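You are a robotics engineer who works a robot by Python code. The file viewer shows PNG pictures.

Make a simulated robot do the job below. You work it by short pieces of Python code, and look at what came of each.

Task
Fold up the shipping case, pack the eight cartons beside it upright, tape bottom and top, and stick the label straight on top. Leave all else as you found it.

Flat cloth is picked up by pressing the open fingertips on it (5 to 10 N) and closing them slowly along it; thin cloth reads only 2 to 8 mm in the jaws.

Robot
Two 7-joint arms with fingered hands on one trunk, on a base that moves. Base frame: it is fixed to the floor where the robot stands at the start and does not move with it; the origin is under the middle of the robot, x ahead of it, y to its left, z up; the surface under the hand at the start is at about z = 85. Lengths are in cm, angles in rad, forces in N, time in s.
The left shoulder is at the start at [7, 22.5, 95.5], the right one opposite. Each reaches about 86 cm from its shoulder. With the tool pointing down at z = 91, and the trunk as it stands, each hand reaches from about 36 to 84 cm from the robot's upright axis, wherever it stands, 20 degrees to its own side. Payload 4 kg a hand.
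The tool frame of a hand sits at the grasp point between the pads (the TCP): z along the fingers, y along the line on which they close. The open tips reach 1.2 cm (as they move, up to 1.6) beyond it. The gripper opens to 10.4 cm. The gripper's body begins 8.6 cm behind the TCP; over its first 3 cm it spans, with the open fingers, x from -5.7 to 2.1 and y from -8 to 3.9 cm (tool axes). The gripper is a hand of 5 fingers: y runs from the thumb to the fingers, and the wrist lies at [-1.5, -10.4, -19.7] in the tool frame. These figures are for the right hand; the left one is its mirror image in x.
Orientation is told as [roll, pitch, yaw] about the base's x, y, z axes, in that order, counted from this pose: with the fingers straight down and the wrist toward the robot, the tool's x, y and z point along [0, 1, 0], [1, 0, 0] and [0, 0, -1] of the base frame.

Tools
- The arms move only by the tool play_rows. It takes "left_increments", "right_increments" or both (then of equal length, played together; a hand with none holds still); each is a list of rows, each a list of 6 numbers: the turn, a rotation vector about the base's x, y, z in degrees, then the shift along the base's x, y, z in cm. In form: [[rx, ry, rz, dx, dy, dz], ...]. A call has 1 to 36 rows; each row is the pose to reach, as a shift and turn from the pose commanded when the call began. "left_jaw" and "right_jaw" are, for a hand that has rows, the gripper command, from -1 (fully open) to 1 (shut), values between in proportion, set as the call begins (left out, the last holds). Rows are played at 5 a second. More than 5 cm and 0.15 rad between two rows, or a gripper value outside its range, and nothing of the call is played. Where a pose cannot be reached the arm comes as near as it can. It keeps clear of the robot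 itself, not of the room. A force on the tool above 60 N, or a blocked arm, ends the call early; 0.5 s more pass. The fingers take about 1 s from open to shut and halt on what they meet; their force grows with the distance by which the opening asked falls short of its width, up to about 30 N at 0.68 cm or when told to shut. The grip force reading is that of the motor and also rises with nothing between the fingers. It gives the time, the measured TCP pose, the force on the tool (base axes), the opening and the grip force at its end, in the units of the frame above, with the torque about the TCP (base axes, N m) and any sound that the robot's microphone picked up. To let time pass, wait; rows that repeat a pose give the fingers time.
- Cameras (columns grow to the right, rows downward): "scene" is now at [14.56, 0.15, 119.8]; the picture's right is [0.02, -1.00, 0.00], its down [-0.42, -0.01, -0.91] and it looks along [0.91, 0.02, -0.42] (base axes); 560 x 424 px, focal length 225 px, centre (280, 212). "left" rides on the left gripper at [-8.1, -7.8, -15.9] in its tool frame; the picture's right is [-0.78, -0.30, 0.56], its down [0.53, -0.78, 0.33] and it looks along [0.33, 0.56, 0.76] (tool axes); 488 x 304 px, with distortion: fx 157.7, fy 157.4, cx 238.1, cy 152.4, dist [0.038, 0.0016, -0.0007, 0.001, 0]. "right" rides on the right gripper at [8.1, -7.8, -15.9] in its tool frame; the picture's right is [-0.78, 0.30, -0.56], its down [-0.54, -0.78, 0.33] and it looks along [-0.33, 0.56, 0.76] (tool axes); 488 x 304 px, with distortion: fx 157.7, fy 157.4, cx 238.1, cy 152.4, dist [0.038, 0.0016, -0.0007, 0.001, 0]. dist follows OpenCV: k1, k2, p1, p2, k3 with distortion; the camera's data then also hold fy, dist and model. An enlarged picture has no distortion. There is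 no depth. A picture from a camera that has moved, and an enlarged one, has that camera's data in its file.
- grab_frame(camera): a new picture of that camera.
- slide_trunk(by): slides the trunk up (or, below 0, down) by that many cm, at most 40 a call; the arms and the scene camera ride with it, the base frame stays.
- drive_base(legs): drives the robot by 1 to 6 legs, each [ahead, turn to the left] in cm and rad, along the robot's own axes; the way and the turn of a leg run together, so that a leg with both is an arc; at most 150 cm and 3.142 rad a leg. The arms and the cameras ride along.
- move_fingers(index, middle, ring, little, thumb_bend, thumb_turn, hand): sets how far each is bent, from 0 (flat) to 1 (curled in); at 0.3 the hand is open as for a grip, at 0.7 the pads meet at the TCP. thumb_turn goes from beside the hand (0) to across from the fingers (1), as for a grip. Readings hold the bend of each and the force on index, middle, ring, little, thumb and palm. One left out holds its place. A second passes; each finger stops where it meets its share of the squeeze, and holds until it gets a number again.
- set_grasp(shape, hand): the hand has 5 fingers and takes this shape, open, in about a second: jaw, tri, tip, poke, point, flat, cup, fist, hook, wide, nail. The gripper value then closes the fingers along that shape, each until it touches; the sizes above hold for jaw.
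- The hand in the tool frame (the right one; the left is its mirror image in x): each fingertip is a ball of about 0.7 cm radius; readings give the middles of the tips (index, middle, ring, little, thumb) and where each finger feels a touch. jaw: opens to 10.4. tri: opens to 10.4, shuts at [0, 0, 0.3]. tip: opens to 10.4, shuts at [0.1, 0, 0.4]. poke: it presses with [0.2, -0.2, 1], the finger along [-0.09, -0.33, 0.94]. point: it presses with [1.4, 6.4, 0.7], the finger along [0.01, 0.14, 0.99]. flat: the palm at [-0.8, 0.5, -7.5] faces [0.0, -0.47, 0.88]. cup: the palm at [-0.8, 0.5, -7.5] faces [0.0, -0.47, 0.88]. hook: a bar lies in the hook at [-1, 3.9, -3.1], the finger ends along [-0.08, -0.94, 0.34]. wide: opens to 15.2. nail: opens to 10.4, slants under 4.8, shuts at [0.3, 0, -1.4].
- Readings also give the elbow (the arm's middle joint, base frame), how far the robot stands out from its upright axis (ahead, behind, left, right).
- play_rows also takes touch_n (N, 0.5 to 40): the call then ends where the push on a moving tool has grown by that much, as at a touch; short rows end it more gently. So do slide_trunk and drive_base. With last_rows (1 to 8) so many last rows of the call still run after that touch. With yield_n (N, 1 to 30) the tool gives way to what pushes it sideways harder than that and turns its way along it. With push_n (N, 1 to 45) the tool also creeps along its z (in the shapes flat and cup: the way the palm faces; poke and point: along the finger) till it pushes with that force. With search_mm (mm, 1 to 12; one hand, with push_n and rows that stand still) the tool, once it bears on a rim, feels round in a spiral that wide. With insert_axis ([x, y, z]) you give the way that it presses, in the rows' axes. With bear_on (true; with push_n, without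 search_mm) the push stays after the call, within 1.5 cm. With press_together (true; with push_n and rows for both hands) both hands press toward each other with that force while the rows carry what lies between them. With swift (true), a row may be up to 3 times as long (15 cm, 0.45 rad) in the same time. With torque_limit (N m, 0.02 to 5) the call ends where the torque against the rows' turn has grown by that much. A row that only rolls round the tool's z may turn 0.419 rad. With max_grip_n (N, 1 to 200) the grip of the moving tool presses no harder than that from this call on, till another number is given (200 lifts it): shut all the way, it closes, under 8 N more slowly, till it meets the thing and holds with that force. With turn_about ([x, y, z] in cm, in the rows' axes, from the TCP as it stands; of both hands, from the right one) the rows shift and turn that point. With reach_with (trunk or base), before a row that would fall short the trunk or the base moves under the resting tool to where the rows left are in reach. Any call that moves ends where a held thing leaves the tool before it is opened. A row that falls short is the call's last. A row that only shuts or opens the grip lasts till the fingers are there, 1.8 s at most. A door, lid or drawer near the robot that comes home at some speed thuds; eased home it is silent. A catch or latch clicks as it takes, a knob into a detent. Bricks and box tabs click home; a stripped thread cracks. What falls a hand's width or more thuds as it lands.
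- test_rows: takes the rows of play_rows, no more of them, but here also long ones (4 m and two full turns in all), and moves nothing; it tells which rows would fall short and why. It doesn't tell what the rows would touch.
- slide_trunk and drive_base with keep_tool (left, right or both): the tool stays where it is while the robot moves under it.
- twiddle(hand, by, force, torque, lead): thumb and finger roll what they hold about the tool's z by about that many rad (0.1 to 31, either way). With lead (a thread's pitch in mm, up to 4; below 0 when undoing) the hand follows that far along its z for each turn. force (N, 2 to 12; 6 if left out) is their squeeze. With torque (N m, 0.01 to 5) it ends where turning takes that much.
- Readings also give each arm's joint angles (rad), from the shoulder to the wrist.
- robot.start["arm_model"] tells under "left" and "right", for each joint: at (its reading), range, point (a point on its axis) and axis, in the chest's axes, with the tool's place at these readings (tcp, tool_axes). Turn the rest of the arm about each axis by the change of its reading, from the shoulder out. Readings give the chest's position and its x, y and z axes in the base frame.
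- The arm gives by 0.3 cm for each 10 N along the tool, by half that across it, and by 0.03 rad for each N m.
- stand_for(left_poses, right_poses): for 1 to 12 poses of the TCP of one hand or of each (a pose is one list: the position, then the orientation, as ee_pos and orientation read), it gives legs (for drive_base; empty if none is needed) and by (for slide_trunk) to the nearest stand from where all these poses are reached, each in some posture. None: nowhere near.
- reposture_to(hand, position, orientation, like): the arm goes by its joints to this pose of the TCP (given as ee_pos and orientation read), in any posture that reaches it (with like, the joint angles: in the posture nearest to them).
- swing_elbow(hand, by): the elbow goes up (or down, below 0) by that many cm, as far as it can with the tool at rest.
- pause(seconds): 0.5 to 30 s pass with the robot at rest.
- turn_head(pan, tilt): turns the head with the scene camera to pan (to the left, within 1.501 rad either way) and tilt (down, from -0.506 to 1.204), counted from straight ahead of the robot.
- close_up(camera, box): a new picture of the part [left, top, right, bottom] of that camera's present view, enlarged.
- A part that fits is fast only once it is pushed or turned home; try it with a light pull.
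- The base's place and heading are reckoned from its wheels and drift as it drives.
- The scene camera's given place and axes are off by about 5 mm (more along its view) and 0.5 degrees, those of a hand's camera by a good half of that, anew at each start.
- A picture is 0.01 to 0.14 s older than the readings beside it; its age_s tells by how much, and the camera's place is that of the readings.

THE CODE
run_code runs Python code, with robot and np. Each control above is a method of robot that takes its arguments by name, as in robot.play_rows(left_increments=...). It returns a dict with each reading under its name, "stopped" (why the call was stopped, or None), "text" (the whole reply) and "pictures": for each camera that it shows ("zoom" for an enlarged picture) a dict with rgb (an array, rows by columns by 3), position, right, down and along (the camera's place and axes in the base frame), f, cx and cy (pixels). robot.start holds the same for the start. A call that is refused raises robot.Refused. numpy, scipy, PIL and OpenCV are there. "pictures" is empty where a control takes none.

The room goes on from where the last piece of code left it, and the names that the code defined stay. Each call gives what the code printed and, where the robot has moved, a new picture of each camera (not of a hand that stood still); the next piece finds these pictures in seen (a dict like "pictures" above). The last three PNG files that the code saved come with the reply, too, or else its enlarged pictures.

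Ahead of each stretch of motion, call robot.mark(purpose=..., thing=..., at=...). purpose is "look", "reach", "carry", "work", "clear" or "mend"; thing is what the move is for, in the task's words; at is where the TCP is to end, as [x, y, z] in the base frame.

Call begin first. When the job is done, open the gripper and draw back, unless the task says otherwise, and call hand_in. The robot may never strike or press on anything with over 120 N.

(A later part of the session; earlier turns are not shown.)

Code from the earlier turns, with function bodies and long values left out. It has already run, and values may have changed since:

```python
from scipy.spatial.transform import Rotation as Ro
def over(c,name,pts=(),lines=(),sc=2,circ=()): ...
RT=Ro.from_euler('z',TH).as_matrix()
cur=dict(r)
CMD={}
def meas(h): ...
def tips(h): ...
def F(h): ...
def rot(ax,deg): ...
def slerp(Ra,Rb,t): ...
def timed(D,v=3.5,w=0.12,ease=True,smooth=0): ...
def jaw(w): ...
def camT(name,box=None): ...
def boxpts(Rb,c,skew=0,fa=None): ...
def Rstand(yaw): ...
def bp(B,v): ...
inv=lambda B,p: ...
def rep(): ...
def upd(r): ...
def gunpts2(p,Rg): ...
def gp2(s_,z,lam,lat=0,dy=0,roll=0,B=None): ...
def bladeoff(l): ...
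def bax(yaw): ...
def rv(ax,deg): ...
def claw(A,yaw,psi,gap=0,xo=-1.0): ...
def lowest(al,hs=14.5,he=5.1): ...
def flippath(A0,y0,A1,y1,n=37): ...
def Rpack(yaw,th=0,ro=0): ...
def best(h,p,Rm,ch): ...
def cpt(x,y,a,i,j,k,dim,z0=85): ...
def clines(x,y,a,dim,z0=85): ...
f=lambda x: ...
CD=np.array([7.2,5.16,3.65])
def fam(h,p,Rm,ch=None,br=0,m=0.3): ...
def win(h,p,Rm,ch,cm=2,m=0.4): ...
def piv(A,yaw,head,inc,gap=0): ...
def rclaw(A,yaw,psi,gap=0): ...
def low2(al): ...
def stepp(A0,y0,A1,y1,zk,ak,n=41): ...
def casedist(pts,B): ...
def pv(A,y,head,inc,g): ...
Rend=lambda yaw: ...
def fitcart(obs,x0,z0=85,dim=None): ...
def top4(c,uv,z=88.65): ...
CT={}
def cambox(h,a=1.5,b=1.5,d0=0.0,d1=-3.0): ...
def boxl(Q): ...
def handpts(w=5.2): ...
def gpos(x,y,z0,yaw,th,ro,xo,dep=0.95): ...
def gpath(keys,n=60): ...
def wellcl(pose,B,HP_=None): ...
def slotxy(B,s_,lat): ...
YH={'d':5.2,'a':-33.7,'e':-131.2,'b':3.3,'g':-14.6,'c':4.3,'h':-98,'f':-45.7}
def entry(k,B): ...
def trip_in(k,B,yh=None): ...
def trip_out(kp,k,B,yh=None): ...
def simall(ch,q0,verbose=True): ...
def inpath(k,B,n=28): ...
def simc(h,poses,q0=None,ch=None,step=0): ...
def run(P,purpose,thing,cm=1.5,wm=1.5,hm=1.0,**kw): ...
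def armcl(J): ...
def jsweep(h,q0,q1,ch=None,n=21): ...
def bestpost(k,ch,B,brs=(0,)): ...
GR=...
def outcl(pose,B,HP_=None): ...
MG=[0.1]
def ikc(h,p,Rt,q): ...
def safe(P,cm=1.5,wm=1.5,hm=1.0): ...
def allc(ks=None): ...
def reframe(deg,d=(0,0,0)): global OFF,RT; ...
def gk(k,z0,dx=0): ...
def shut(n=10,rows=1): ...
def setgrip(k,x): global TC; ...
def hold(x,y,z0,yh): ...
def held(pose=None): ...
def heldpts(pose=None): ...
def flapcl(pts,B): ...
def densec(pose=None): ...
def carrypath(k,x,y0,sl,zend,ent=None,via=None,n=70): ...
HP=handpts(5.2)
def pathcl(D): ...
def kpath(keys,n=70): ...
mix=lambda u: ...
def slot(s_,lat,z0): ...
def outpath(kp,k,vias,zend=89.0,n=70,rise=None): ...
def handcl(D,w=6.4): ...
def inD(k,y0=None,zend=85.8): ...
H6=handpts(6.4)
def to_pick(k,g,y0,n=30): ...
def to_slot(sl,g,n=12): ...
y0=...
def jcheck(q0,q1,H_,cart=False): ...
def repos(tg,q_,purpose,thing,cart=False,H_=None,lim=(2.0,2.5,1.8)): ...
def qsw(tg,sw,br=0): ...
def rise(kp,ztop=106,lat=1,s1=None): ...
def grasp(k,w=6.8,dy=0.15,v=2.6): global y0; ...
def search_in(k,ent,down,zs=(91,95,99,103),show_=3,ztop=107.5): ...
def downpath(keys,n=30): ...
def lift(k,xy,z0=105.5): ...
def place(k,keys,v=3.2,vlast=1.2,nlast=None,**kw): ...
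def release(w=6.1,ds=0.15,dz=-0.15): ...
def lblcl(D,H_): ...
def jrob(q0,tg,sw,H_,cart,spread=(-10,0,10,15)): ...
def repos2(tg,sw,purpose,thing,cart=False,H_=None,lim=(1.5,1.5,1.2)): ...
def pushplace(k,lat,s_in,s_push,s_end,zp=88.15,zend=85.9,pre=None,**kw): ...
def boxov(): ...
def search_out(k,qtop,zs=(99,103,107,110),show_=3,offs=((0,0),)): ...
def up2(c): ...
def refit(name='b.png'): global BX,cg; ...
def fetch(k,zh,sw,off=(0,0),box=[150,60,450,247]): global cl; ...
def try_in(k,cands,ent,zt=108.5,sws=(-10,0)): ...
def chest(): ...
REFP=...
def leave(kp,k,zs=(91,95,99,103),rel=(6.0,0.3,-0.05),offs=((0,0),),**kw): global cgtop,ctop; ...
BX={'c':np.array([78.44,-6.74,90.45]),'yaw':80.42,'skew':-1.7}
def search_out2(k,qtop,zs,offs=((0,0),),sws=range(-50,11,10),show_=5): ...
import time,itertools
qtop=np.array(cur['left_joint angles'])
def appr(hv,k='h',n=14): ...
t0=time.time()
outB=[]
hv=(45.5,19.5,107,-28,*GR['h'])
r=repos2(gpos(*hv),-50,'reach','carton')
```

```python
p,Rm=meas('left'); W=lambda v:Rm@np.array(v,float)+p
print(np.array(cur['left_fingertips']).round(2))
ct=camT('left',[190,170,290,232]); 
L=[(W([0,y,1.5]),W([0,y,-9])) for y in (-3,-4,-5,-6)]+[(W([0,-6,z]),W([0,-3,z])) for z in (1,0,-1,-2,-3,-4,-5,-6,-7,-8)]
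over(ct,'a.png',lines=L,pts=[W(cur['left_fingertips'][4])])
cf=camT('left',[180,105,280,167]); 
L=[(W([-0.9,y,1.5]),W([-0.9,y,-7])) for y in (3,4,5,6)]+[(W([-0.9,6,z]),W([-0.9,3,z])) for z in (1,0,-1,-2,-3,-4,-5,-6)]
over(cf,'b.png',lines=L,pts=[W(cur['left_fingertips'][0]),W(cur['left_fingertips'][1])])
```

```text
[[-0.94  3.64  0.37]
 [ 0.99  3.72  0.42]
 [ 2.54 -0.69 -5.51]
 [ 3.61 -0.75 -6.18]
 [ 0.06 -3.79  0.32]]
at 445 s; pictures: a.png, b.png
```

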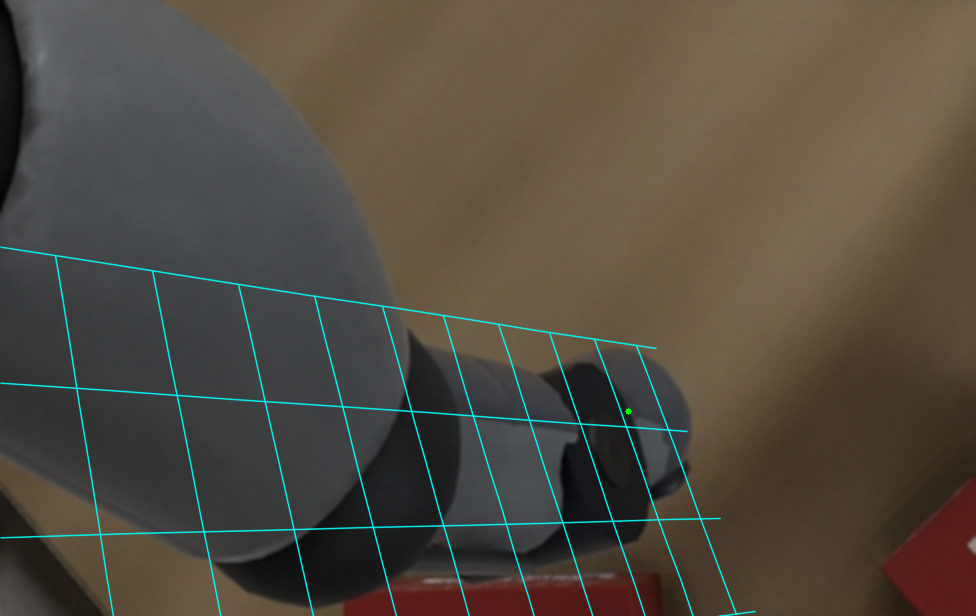

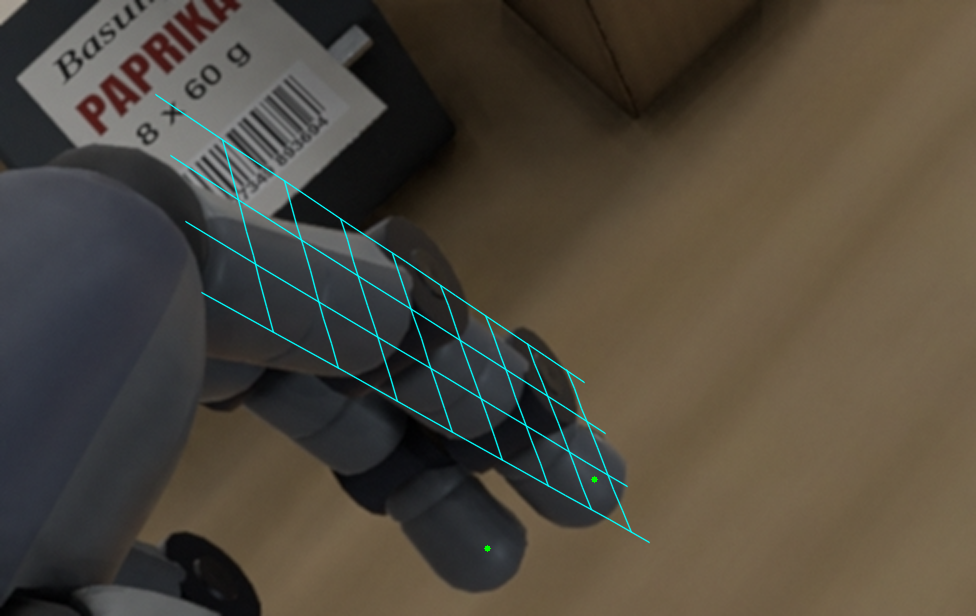

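```python
GR['h']=(6,15,-1.1); GR['f']=(6,-7,1.5); k='h'; YH[k]=CT[k][2]-270
def grasp2(k,hv,w=6.8,dy=0.2,z0=85.1,v=3.0,wt=0.13):
    global y0
    x=CT[k]; g=GR[k]; yh=YH[k]; fw=rot('z',yh)@[1.,0,0]; X,Y=x[0]+dy*fw[0],x[1]+dy*fw[1]
    mid=(X+0.22*(hv[0]-X),Y+0.22*(hv[1]-Y),max(94,89.5+0.45*(hv[2]-89.5)),yh+0.22*(hv[3]-yh),*g)
    D=gpath([hv,mid,(X,Y,90.0,yh,*g),(X,Y,z0,yh,*g)],40)
    d0=CMD['left'][0]-D[0][0]; D=[(p+d0*max(0,1-i/10),Rm) for i,(p,Rm) in enumerate(D)]
    print([ (round(float(d[0][2]),1),round(float(np.linalg.norm(d[0][:2]-D[-1][0][:2])),2)) for d in D[-16::3]])
    r=run(timed({'left':D},v=v,w=wt),'reach','carton',wm=2.5,jl=jaw(w))
    if r is None or r['stopped']: return None
    r=shut(14,2)
    tp=tips('left'); mid=((tp[0]+tp[1])/2+tp[4])/2; x=np.array(CT[k][:3],float); d=(mid[:2]-x[:2])@fw[:2]; x[:2]+=d*fw[:2]
    print('shift',round(d,2),'depth',(88.65-tp[[0,1,4],2]).round(2)); y0=setgrip(k,x); CT[k]=x
    return r
r=grasp2('h',hv)
if r is not None:
    c3=camT('left',[190,110,340,254]); over(c3,'a.png',lines=allc(['h','f']))
```

```text
[(94.0, 0.07), (92.6, 0.0), (91.3, 0.0), (90.1, 0.0), (89.1, 0.0), (88.2, 0.0)]
left 0.1 card/wall/hand/err (16.8, 7.0, 7.7, 0.0) q_end [-0.76  0.46  0.59  1.9   1.21 -1.73 -1.65] 
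l p [36.41 21.02 88.12] err [-0.04 -0.02 -0.04] 0.3deg F [0.41 0.75 0.4 ] w 6.86 ff [0.0, 0.0, 0.0, 0.0, 0.0, 0.0] el [ 14.15  27.42 115.67] q [-0.794, 0.522, 0.546, 1.895, 1.265, -1.658, -1.621]
l p [36.64 20.92 88.36] err [ 0.19 -0.12  0.2 ] 0.3deg F [-0.24 -0.98  0.2 ] w 5.02 ff [1.3, 0.3, 0.0, 0.0, 1.5, 0.1] el [ 14.16  27.64 116.07] q [-0.796, 0.522, 0.548, 1.897, 1.267, -1.658, -1.621]
grip 14.0 5.02 [[-0.92, 2.93, 0.37], [0.85, 3.04, 0.29], [-0.03, -3.51, 0.41]]
shift 0.04 depth [0.71 1.11 0.31]
TC [0.3  1.3  3.36] yh -97.91102776975436
at 449 s; pictures: scene, left, a.png
```

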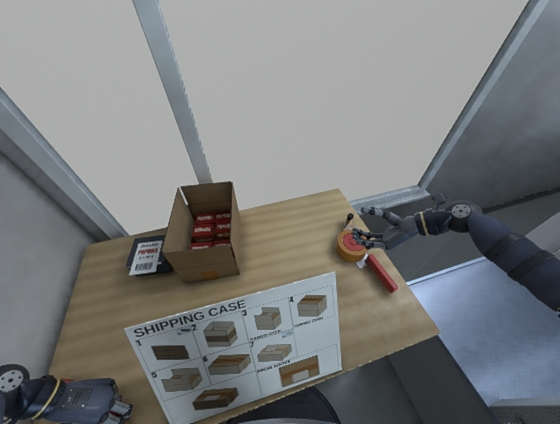

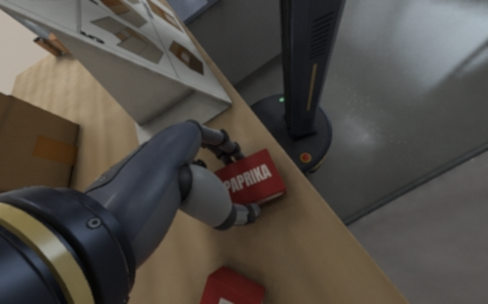

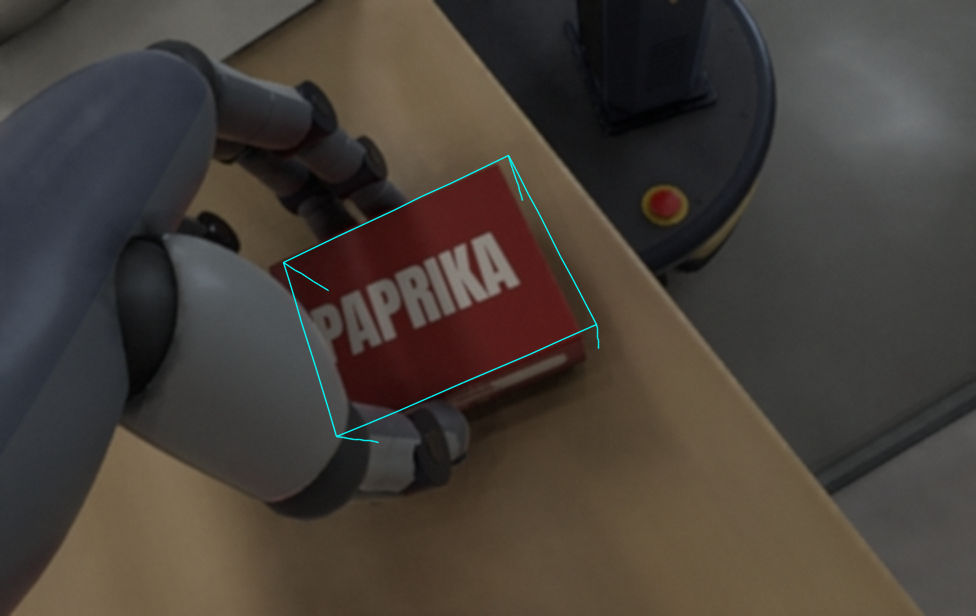

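```python
TC=(np.array([0.3,0.97,3.25]),TC[1])
c0,_=held(CMD['left']); print(c0)
def liftpath(hv_,n=30):
    c0,_=held(CMD['left']); X,Y=c0[:2]
    D=kpath([(X,Y,c0[2],y0),(X,Y,90.5,y0),(X+0.3*(hv_[0]-X),Y+0.3*(hv_[1]-Y),97,y0+0.3*(hv_[3]-y0)),hv_],n)
    d0=CMD['left'][0]-D[0][0]; return [(p+d0*max(0,1-i/10),slerp(CMD['left'][1],Rm,min(1,i/3)) if i<3 else Rm) for i,(p,Rm) in enumerate(D)]
ent=(5.0,1.5,108.5); MG[0]=0.1
for hv_ in [(45.5,19.5,107,-28),(45,19,107,-45),(47,17,108,-30),(44,19,104,-40),(48,17,109,-20),(43,18,108,-30)]:
    q1,o1=simc('left',liftpath(hv_,16)); print(hv_,o1,q1,[jrob(q1,slot(*ent),sw,HP,True) for sw in (-20,-10,0)])
```

```text
[35.54 21.47 84.91]
(45.5, 19.5, 107, -28) (17.0, 6.4, 7.7, 0.0) [-0.73  0.49  1.18  2.32  1.51 -1.68 -0.27] [array([3.1, 7. , 1.8]), array([2.4, 7. , 2.9]), array([2.3, 7. , 3.8])]
(45, 19, 107, -45) (17.0, 6.0, 7.7, 0.0) [-0.72  0.58  1.12  2.26  1.6  -1.75 -0.47] [array([2.4, 6. , 1.2]), array([2.3, 6. , 2.2]), array([1.7, 6. , 3.4])]
(47, 17, 108, -30) (17.0, 6.4, 7.7, 0.0) [-0.67  0.55  1.12  2.36  1.49 -1.69 -0.18] [array([2.2, 6.9, 2.6]), array([2.3, 6.9, 3.7]), array([1.5, 6.9, 3.8])]
(44, 19, 104, -40) (17.0, 6.4, 7.7, 0.0) [-0.75  0.47  1.09  2.27  1.51 -1.7  -0.5 ] [array([3.1, 7. , 0.2]), array([2.4, 7. , 1.1]), array([2.4, 7. , 2.3])]
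(48, 17, 109, -20) (17.0, 6.5, 7.7, 0.0) [-0.66  0.54  1.15  2.4   1.43 -1.68 -0.01] [array([3.2, 7. , 3.4]), array([2.8, 7. , 3.9]), array([2.7, 7. , 3.9])]
(43, 18, 108, -30) (17.0, 6.5, 7.7, 0.0) [-0.78  0.44  1.24  2.4   1.56 -1.7  -0.27] [array([0.5, 7. , 2.5]), array([0.5, 7. , 3.8]), array([0.5, 7. , 3.8])]
at 449 s; pictures: none, as the robot has not moved
```

```python
for hv_ in [(48,21,108,-20),(51,20,108.5,-20),(50,22,108,-15),(54,18,109,-15)]:
    q1,o1=simc('left',liftpath(hv_,16))
    for ent in ((5.0,1.5,108.5),(4,0,109)):
        print(hv_,ent,o1,[jrob(q1,slot(*ent),sw,HP,True) for sw in (-10,0)])
```

```text
(48, 21, 108, -20) (5.0, 1.5, 108.5) (17.0, 5.9, 7.7, 0.0) [array([5. , 7. , 3.3]), array([5. , 7. , 3.9])]
(48, 21, 108, -20) (4, 0, 109) (17.0, 5.9, 7.7, 0.0) [array([5.1, 6.6, 3.4]), array([5. , 6.6, 4.3])]
(51, 20, 108.5, -20) (5.0, 1.5, 108.5) (17.0, 5.8, 7.7, 0.0) [array([6.5, 5.8, 3.5]), array([6.2, 5.8, 3.9])]
(51, 20, 108.5, -20) (4, 0, 109) (17.0, 5.8, 7.7, 0.0) [array([6.6, 5.8, 3.7]), array([6.3, 5.8, 4.4])]
(50, 22, 108, -15) (5.0, 1.5, 108.5) (17.0, 5.3, 7.7, 0.0) [array([7.1, 6.6, 3.2]), array([6.9, 6.6, 3.9])]
(50, 22, 108, -15) (4, 0, 109) (17.0, 5.3, 7.7, 0.0) [array([7.2, 6.6, 3.4]), array([6.9, 6.6, 4.2])]
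(54, 18, 109, -15) (5.0, 1.5, 108.5) (17.0, 5.4, 7.7, 0.0) [array([7.8, 5.4, 3.9]), array([7.6, 5.4, 3.9])]
(54, 18, 109, -15) (4, 0, 109) (17.0, 5.4, 7.7, 0.0) [array([7.8, 5.4, 4.4]), array([7.6, 5.4, 4.4])]
at 449 s; pictures: none, as the robot has not moved
```

```python
r=run(timed({'left':liftpath((50,20,108.5,-20))},v=3.6,w=0.14),'carry','carton into the case',wm=2.5)
if r is not None and not r['stopped'] and cur['left_width']>4:
    r=repos2(slot(5.0,1.5,108.5),0,'carry','carton into the case',True,HP)
    if r is not None:
        ctop=camT('left',[150,50,450,237]); over(ctop,'a.png',lines=boxov()+clines(*held()[0][:2],BX['yaw']-1,CD,held()[0][2])+boxpts(Rstand(BX['yaw']),BX['c'],BX['skew'])[1])
        print(inv(BX,held()[0]))
```

```text
left 0.1 card/wall/hand/err (17.0, 6.2, 7.7, 0.0) q_end [-0.64  0.59  1.14  2.27  1.43 -1.67 -0.09] 
l p [ 50.64  20.75 111.76] err [ 0.03 -0.06  0.01] 0.3deg F [ 0.18 -0.13 -0.3 ] w 4.47 ff [7.1, 6.2, 0.1, 0.0, 13.3, 0.1] el [ 17.73  29.95 116.59] q [-0.71, 0.618, 1.152, 2.269, 1.466, -1.609, -0.075]
spread card/wall/flap [5.3 5.1 3.8]
joint path card/wall/flap [5.8 5.1 3.9]
l p [ 73.78  -6.55 111.78] err [ 0.01 -0.05  0.03] 0.3deg F [ 0.71 -0.   -1.3 ] w 4.46 ff [6.7, 6.9, 0.0, 0.0, 13.6, 0.0] el [ 50.81  28.41 133.29] q [1.321, 1.112, -1.438, 1.915, 1.101, -1.018, 1.121]
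took 4.9 []
asked [ 1.38  1.11 -1.51  1.91  1.11 -1.    1.14]
[ 4.94  1.56 18.08]
at 457 s; pictures: scene, left, a.png
```

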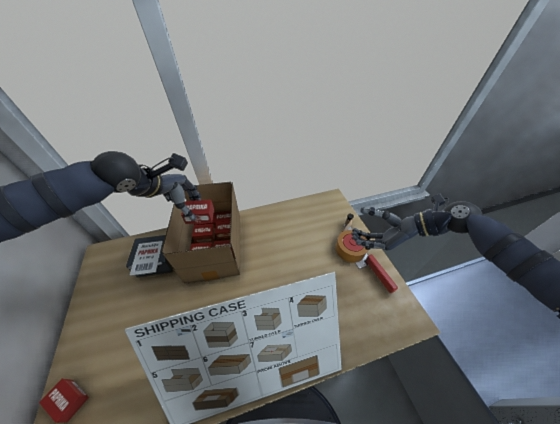

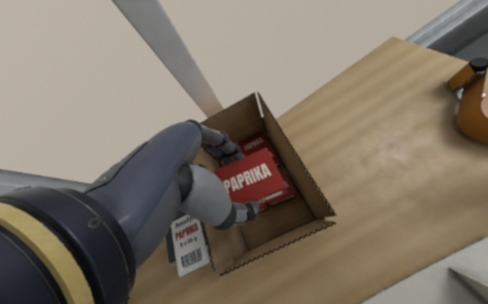

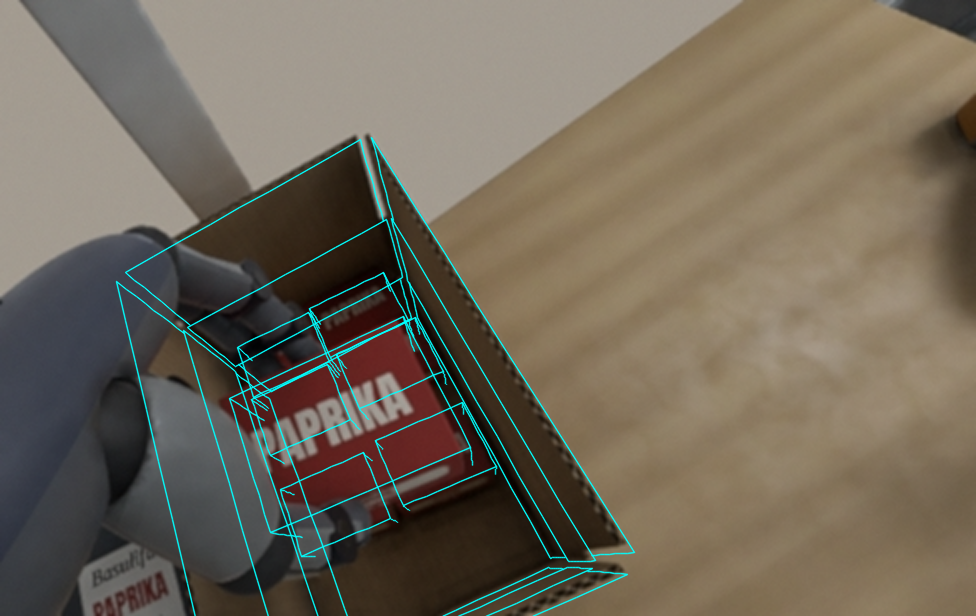

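```python
c3=camT('left',[205,130,325,234]); over(c3,'a.png',lines=clines(*held()[0][:2],BX['yaw']-1,CD,held()[0][2]),pts=tips('left')[[0,1,4]])
print(np.array(cur['left_fingertips']).round(2),cur['left_touch'])
```

```text
[[-0.79  2.77  0.43]
 [ 0.95  2.9   0.31]
 [ 2.51 -0.42 -6.62]
 [ 3.72 -0.6  -7.06]
 [ 0.   -3.26  0.31]] [[-0.82, 2.45, 0.4], [0.86, 2.43, 0.39], None, None, [-0.03, -2.75, 0.25]]
at 457 s; pictures: a.png
```

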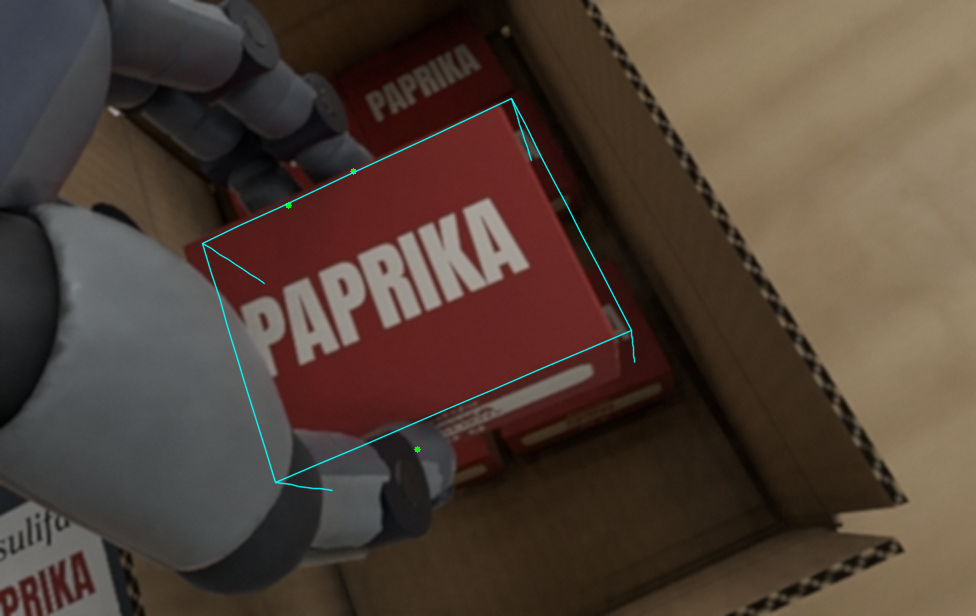

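```python
TC=(np.array([0.3,0.67,3.25]),TC[1])
TH=np.array([(0,-4.1,0.3),(0,-4.9,-1.5),(0,-5.0,-3),(0,-5.4,-5),(0,-5.3,-8)])
def nearcl(pose,pts):
    q=np.array([inv(BX,x) for x in pts@pose[1].T+pose[0]]); s_=q[:,0]-np.tan(np.radians(BX['skew']))*q[:,1]
    wall=13.3-0.0227*(q[:,2]+4.6); d=wall-s_; dz=q[:,2]-13.85
    return np.where(dz>0,np.hypot(np.maximum(d,0),dz),d).min().round(1)
s0,l0=inv(BX,held()[0])[:2]
keysH=[(s0,l0,held()[0][2]),(6.0,3.3,101),(7.2,4.15,95),(8.3,4.15,91.5),(8.6,4.15,89.8),(8.6,4.15,88.5)]
D=downpath(keysH,40)
for d in D[::3]+[slot(5.4,4.15,88.4),slot(8.4,4.15,86)]: print(inv(BX,held(d)[0]).round(1),wellcl(d,BX).round(1),'thumb',nearcl(d,TH),'hand',nearcl(d,HP),'cart',round(flapcl(densec(d),BX),1))
```

```text
[ 4.9  1.3 18.1] [15.   8.5  8.2  9.2] thumb 8.6 hand 8.3 cart 5.6
[ 5.3  2.2 15. ] [14.3  6.   6.5  6.7] thumb 5.8 hand 5.8 cart 3.3
[ 5.7  3.  12.1] [13.9  4.   5.7  5.2] thumb 3.7 hand 3.8 cart 2.4
[6.1 3.5 9.5] [13.6  3.2  5.6  4.6] thumb 2.5 hand 3.0 cart 1.9
[6.5 3.9 7. ] [13.8  2.4  5.1  4.2] thumb 1.9 hand 2.3 cart 1.5
[7.  4.1 4.9] [14.3  1.5  4.8  4. ] thumb 1.3 hand 1.4 cart 1.2
[7.5 4.1 3.3] [14.7  1.1  4.5  4. ] thumb 0.9 hand 1.0 cart 1.2
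[7.9 4.1 1.9] [15.2  0.6  4.5  4. ] thumb 0.4 hand 0.5 cart 1.2
[8.2 4.1 0.9] [15.5  0.3  4.5  4. ] thumb 0.2 hand 0.3 cart 1.2
[8.4 4.1 0.2] [15.6 -0.4  4.4  4. ] thumb 0.0 hand -1.3 cart 1.2
[ 8.5  4.1 -0.4] [15.7 -0.9  4.2  4. ] thumb -0.1 hand -1.4 cart 1.2
[ 8.5  4.1 -1. ] [15.7 -1.2  4.1  4. ] thumb -0.1 hand -2.3 cart 1.2
[ 8.5  4.1 -1.5] [15.7 -1.2  3.9  4. ] thumb -0.0 hand -2.7 cart 1.2
[ 8.5  4.1 -2. ] [15.7 -1.2  3.8  4. ] thumb -0.0 hand -2.7 cart 1.2
[ 5.3  4.2 -2. ] [12.5  0.3  3.8  4. ] thumb 3.2 hand 0.1 cart 1.2
[ 8.3  4.2 -4.5] [15.5 -2.4  3.3  2.6] thumb 0.2 hand -3.5 cart 1.2
at 457 s; pictures: none, as the robot has not moved
```

```python
keysH=[(s0,l0,held()[0][2]),(6.0,3.3,101),(7.1,4.15,95),(8.1,4.15,91.5),(8.42,4.15,89.9),(8.42,4.15,88.5)]
D=downpath(keysH,40); d0=CMD['left'][0]-D[0][0]; D=[(p+d0*max(0,1-i/12),Rm) for i,(p,Rm) in enumerate(D)]
i0=24
rows=timed({'left':D[:i0+1]},v=3.0,ease=False)['left']+timed({'left':D[i0:]},v=1.0,ease=False)['left']
r=run({'left':rows},'carry','carton into the case',wm=2.5)
print('carton at',inv(BX,held()[0])[:2],held()[0][2],cur['left_touch'])
cg=camT('scene',[140,160,280,290]); over(cg,'b.png',lines=boxpts(Rstand(BX['yaw']),BX['c'],BX['skew'])[1])
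c3=camT('left',[170,90,410,260]); over(c3,'a.png',lines=boxov())
```

```text
left 0.1 card/wall/hand/err (7.9, 7.5, 14.7, 0.0) q_end [ 0.95  0.94 -1.57  1.74  0.58 -0.73  1.44] 
l p [70.2  -8.63 93.  ] err [0.21 0.22 1.25] 1.5deg F [ 2.14  5.05 27.4 ] w 4.47 ff [7.8, 7.0, 0.0, 0.0, 17.1, 0.0] el [ 51.57  24.78 125.7 ] q [1.004, 0.942, -1.583, 1.749, 0.665, -0.763, 1.382]
carton at [8.2  3.85] 89.74842317069546 [[-0.78, 2.41, 0.45], [0.89, 2.38, 0.39], None, None, [-0.03, -2.78, 0.23]]
at 459 s; pictures: scene, left, b.png, a.png
```

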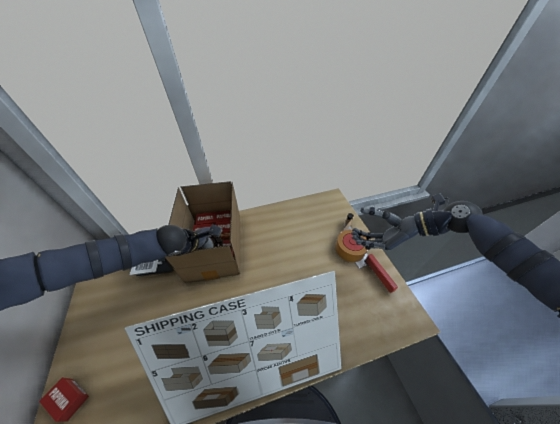

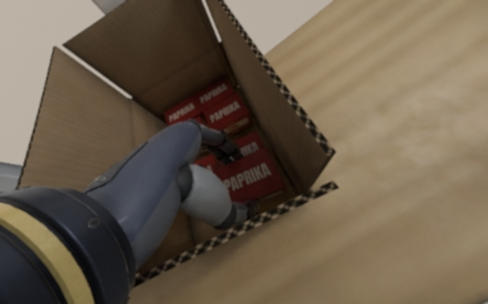

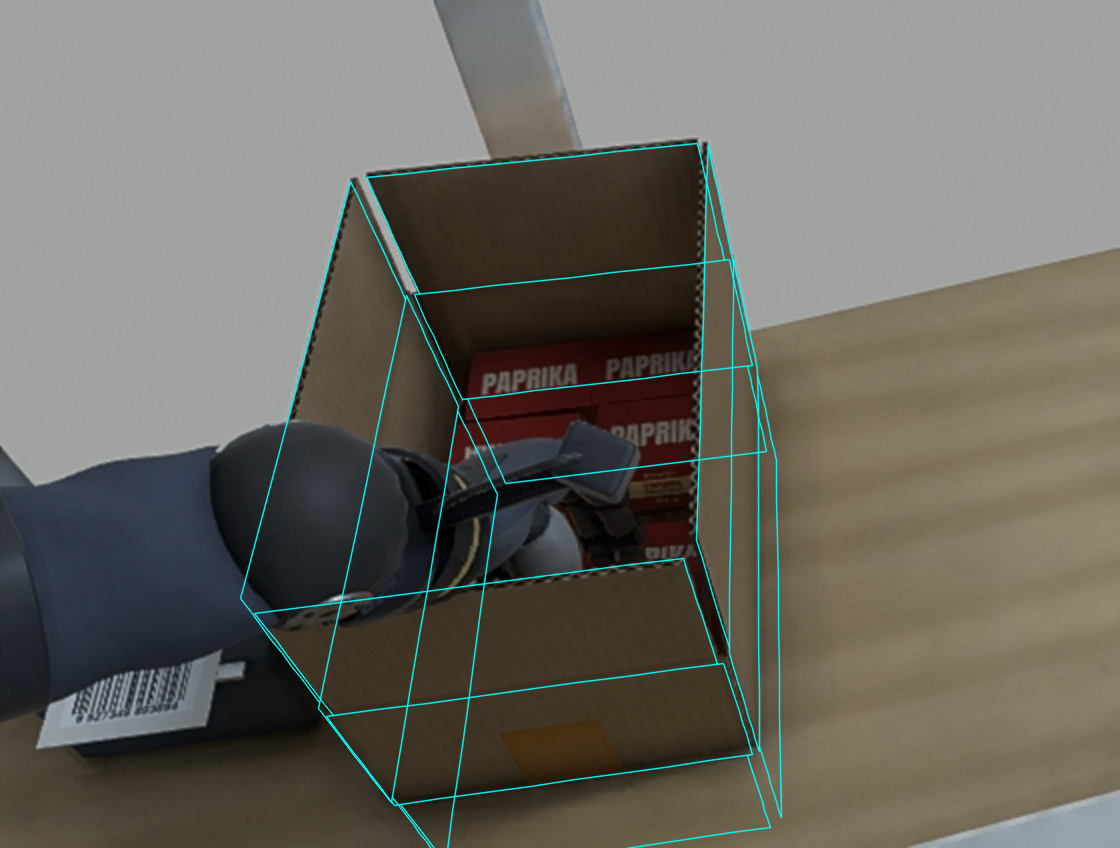

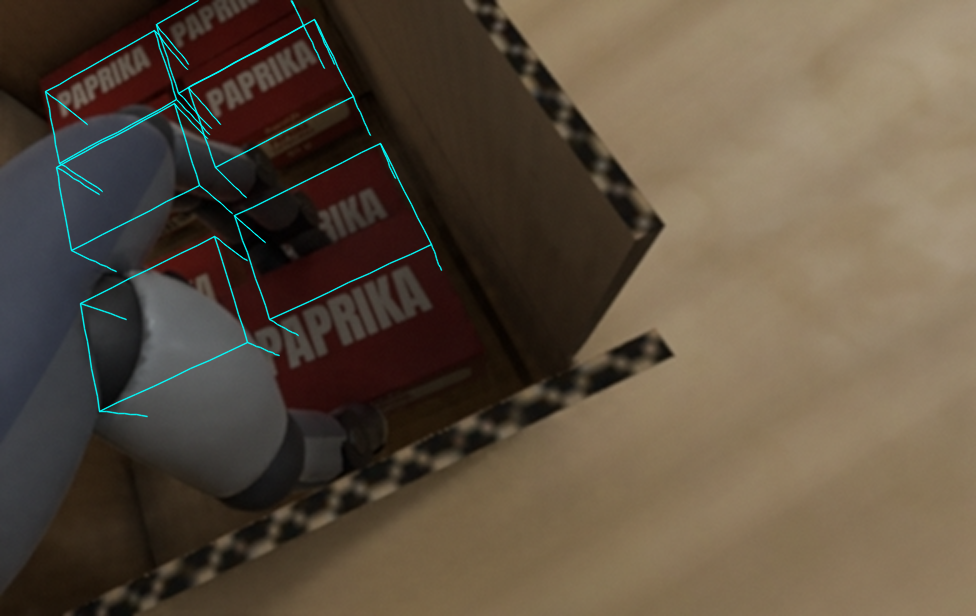

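```python
p,Rm=meas('left'); Fv=F('left'); Tq=RT.T@np.array(cur['left_torque'])*100
print(Fv,Tq,cur['left_finger forces'])
r0=np.cross(Fv,Tq)/(Fv@Fv); u=Fv/np.linalg.norm(Fv)
for z in (100,102,104.3):
    t=(z-(p+r0)[2])/u[2]; P_=p+r0+t*u; print(inv(BX,P_).round(1),'tool',(Rm.T@(P_-p)).round(1))
# flap edge in tool frame
for la in (-6,-4,-2,0,2,4): print(la,(Rm.T@(bp(BX,[12.9-0.03*la,la,13.85])-p)).round(1))
c5=camT('scene',[165,215,230,265]); over(c5,'b.png')
c6=camT('left',[0,150,250,304]); over(c6,'a.png')
```

```text
[ 2.14  5.05 27.4 ] [105.02 119.29 -13.  ] [7.8, 7.0, 0.0, 0.0, 17.1, 0.0]
[12.3 -1.2  9.5] tool [ 2.6 -5.4 -7.2]
[12.2 -1.5 11.5] tool [ 2.5 -5.6 -9.3]
[12.1 -2.  13.8] tool [  2.3  -5.8 -11.6]
-6 [  6.2  -6.8 -12.5]
-4 [  4.3  -6.7 -12. ]
-2 [  2.4  -6.6 -11.5]
0 [  0.4  -6.5 -11. ]
2 [ -1.5  -6.4 -10.5]
4 [ -3.5  -6.3 -10. ]
at 459 s; pictures: b.png, a.png
```

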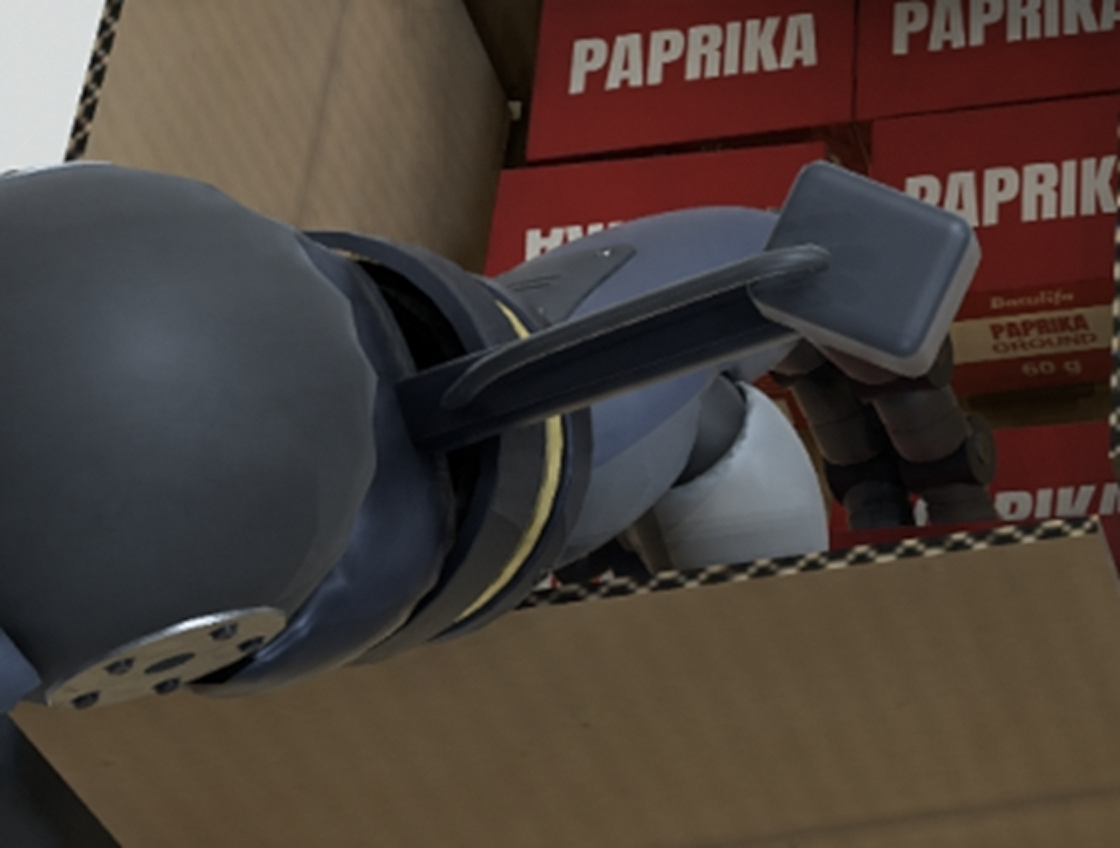

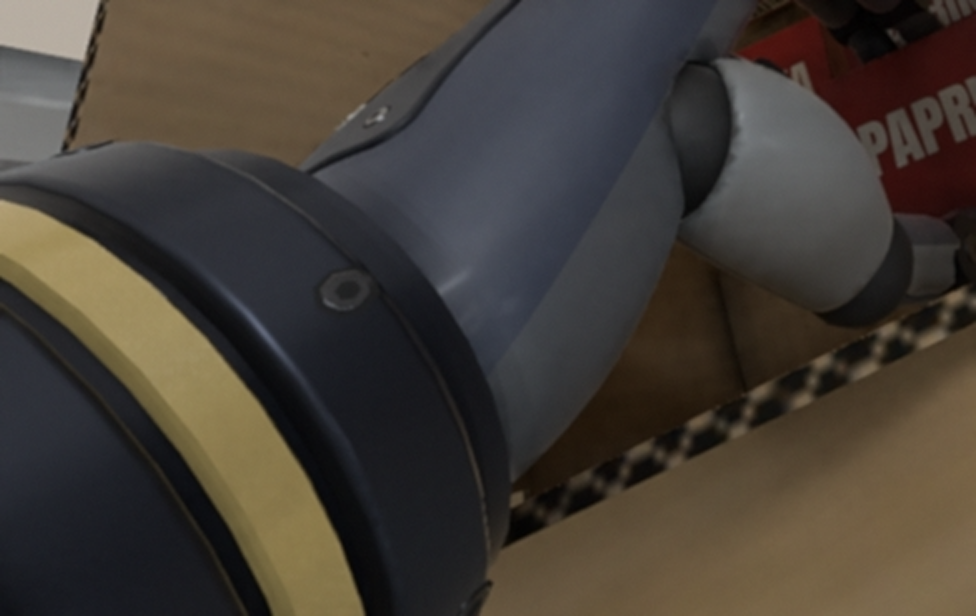

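```python
pm,Rmm=meas('left'); pc,Rc_=CMD['left']
base0=(pm+0.3*(pc-pm),slerp(Rmm,Rc_,0.3))
Hp=bp(BX,[13.2,0,4.8]); hax=bp(BX,[13.2+np.tan(np.radians(BX['skew'])),1,4.8])-Hp; hax/=np.linalg.norm(hax)
def hrot(pose,deg):
    Rr=Ro.from_rotvec(hax*np.radians(deg)).as_matrix(); return (Hp+Rr@(pose[0]-Hp),Rr@pose[1])
print(inv(BX,hrot((bp(BX,[13.2,0,13.8]),np.eye(3)),20)[0]))
MG[0]=0.1
q,o=simc('left',[hrot(base0,a) for a in range(0,41,5)],step=1)
for a in (10,20,30,35): d=hrot(base0,a); print(a,wellcl(d,BX).round(1),heldpts(d)[:,2].min().round(1))
```

```text
[16.28  0.09 13.26]
l 0 e0.0 el [ 51.12  24.63 125.31] wr [ 63.32  -0.88 112.45] card 8.5 wall 10.6 hand 15.1 [ 0.99  0.94 -1.58  1.74  0.64 -0.75  1.39]
l 1 e0.0 el [ 50.39  25.26 124.86] wr [ 61.85  -0.67 112.15] card 7.5 wall 9.9 hand 13.7 [ 0.95  0.96 -1.55  1.78  0.48 -0.75  1.49]
l 2 e0.0 el [ 49.62  25.81 124.3 ] wr [ 60.41  -0.48 111.73] card 6.3 wall 9.4 hand 12.4 [ 0.9   0.97 -1.52  1.82  0.31 -0.76  1.58]
l 3 e0.0 el [ 48.82  26.29 123.67] wr [ 59.    -0.28 111.19] card 5.1 wall 8.9 hand 11.1 [ 0.84  0.98 -1.49  1.85  0.14 -0.77  1.67]
l 4 e0.0 el [ 48.02  26.68 122.99] wr [ 57.65  -0.09 110.52] card 3.8 wall 8.5 hand 9.9 [ 0.78  0.99 -1.46  1.88 -0.02 -0.79  1.74]
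l 5 e0.0 el [ 47.23  26.99 122.3 ] wr [ 56.37   0.08 109.74] card 2.6 wall 8.2 hand 8.9 [ 0.72  0.99 -1.43  1.9  -0.19 -0.81  1.82]
l 6 e0.0 el [ 46.47  27.22 121.6 ] wr [ 55.15   0.25 108.85] card 1.5 wall 8.0 hand 7.9 [ 0.67  0.99 -1.41  1.91 -0.35 -0.83  1.89]
l 7 e0.0 el [ 45.75  27.36 120.91] wr [ 54.02   0.41 107.85] card 0.5 wall 7.8 hand 7.2 [ 0.61  0.99 -1.39  1.91 -0.5  -0.86  1.96]
l 8 e0.0 el [ 45.09  27.42 120.22] wr [ 52.98   0.55 106.76] card -0.3 wall 7.8 hand 6.6 [ 0.57  0.98 -1.38  1.91 -0.66 -0.89  2.03]
10 [15.7 -1.7  4.1  4.2] 89.8
20 [16.3 -2.   4.   4.2] 90.5
30 [16.3 -2.7  3.5  2.8] 91.2
35 [16.5 -3.1  3.2  2.1] 91.6
at 459 s; pictures: none, as the robot has not moved
```

```python
A=26
up=lambda deg:Ro.from_rotvec(hax*np.radians(deg)).apply([0,0,1.])
rows=[hrot(base0,a) for a in (1.5,6,11,16,21,A,A)]
e=hrot(base0,A); rows.append((e[0]+1.3*up(A),e[1]))
e2=hrot(base0,A-4); e2=(e2[0]+2.3*up(A-4),e2[1]); rows.append(e2)
fin=slot(7.4,4.15,92.0)
for t in (0.27,0.54,0.8,1): rows.append((e2[0]+(fin[0]-e2[0])*t,slerp(e2[1],fin[1],t)))
r=run({'left':rows},'mend','near top flap of the case',wm=2.5)
print('carton at',inv(BX,held()[0])[:2],held()[0][2],cur['left_touch'])
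cg=camT('scene',[140,160,280,290]); over(cg,'b.png',lines=boxpts(Rstand(BX['yaw']),BX['c'],BX['skew'])[1])
c3=camT('left',[170,90,410,260]); over(c3,'a.png',lines=boxov()+[(bp(BX,[13.1+9.05*np.sin(np.radians(a))-0.03*9,9,4.8+9.05*np.cos(np.radians(a))]),bp(BX,[13.1+9.05*np.sin(np.radians(a))+0.03*9,-9,4.8+9.05*np.cos(np.radians(a))])) for a in (0,10,20)])
```

```text
left 0.1 card/wall/hand/err (2.4, 7.6, 7.9, 0.0) q_end [ 1.03  0.96 -1.55  1.77  0.69 -0.78  1.37] 
l p [71.06 -9.25 95.35] err [ 0.07 -0.23  0.1 ] 0.4deg F [-0.24  0.44 -0.3 ] w 4.47 ff [7.3, 5.9, 0.1, 0.0, 13.1, 0.0] el [ 51.25  25.13 125.91] q [1.016, 0.963, -1.543, 1.792, 0.661, -0.794, 1.389]
carton at [7.15 4.36] 92.09692720164037 [[-0.81, 2.4, 0.43], [0.85, 2.35, 0.37], None, None, [0.01, -2.85, 0.27]]
at 463 s; pictures: scene, left, b.png, a.png
```

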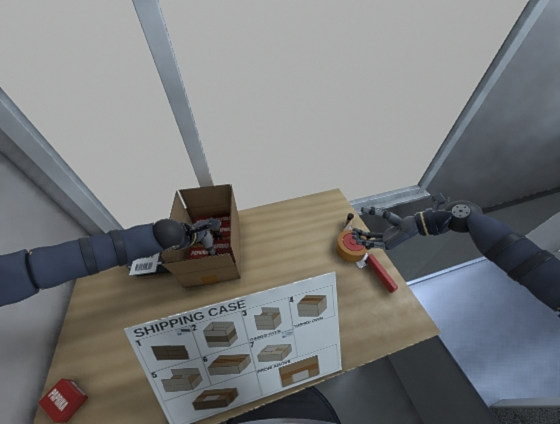

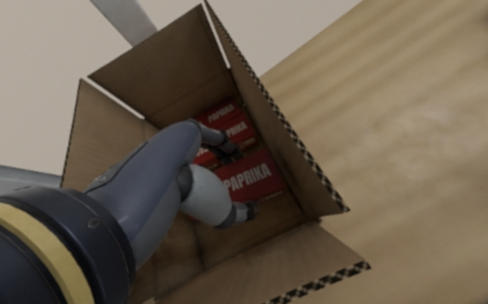

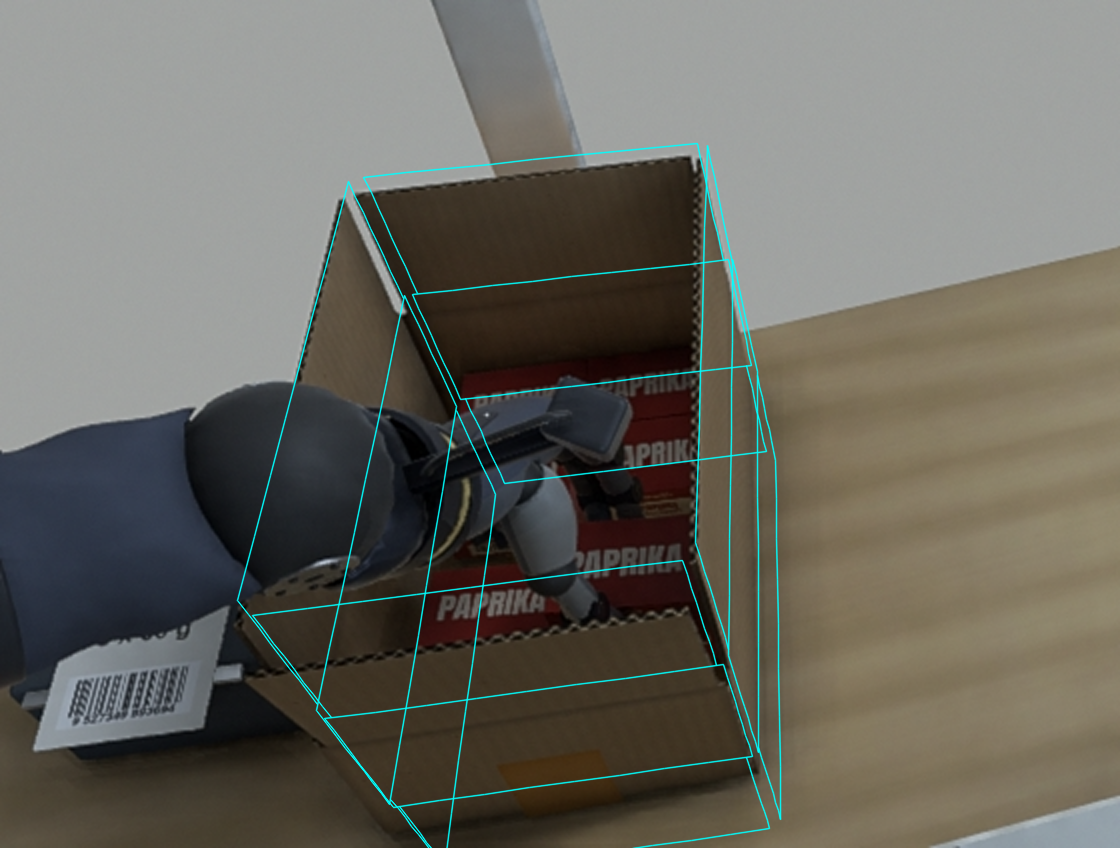

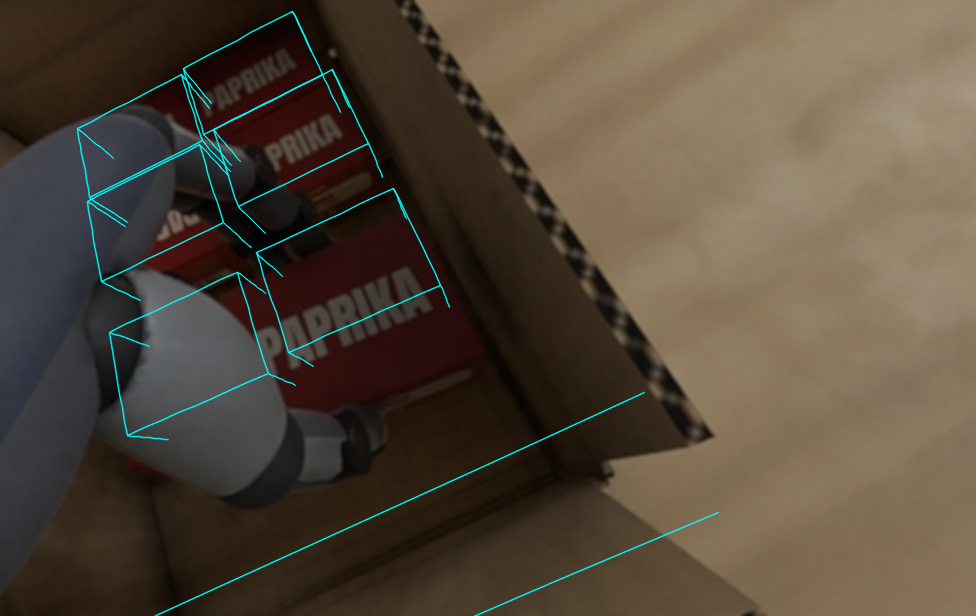

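```python
print(REFP)
over(cg,'b.png'); 
cw=camT('left',[150,0,488,304]); over(cw,'a.png')
```

```text
[(('y-', 1, -1, 't'), 348, 184), (('y+', 1, -1, 't'), 708, 147), (('y-', 1, 1, 't'), 237, 594), (('y+', 1, 1, 't'), 699, 538), (('y+', -1, 1, 'w'), 753, 753), (('y+', 1, 1, 'w'), 726, 655), (('x+', 1, 1, 't'), 686, 556), (('x+', 1, -1, 't'), 252, 614)]
at 463 s; pictures: b.png, a.png
```

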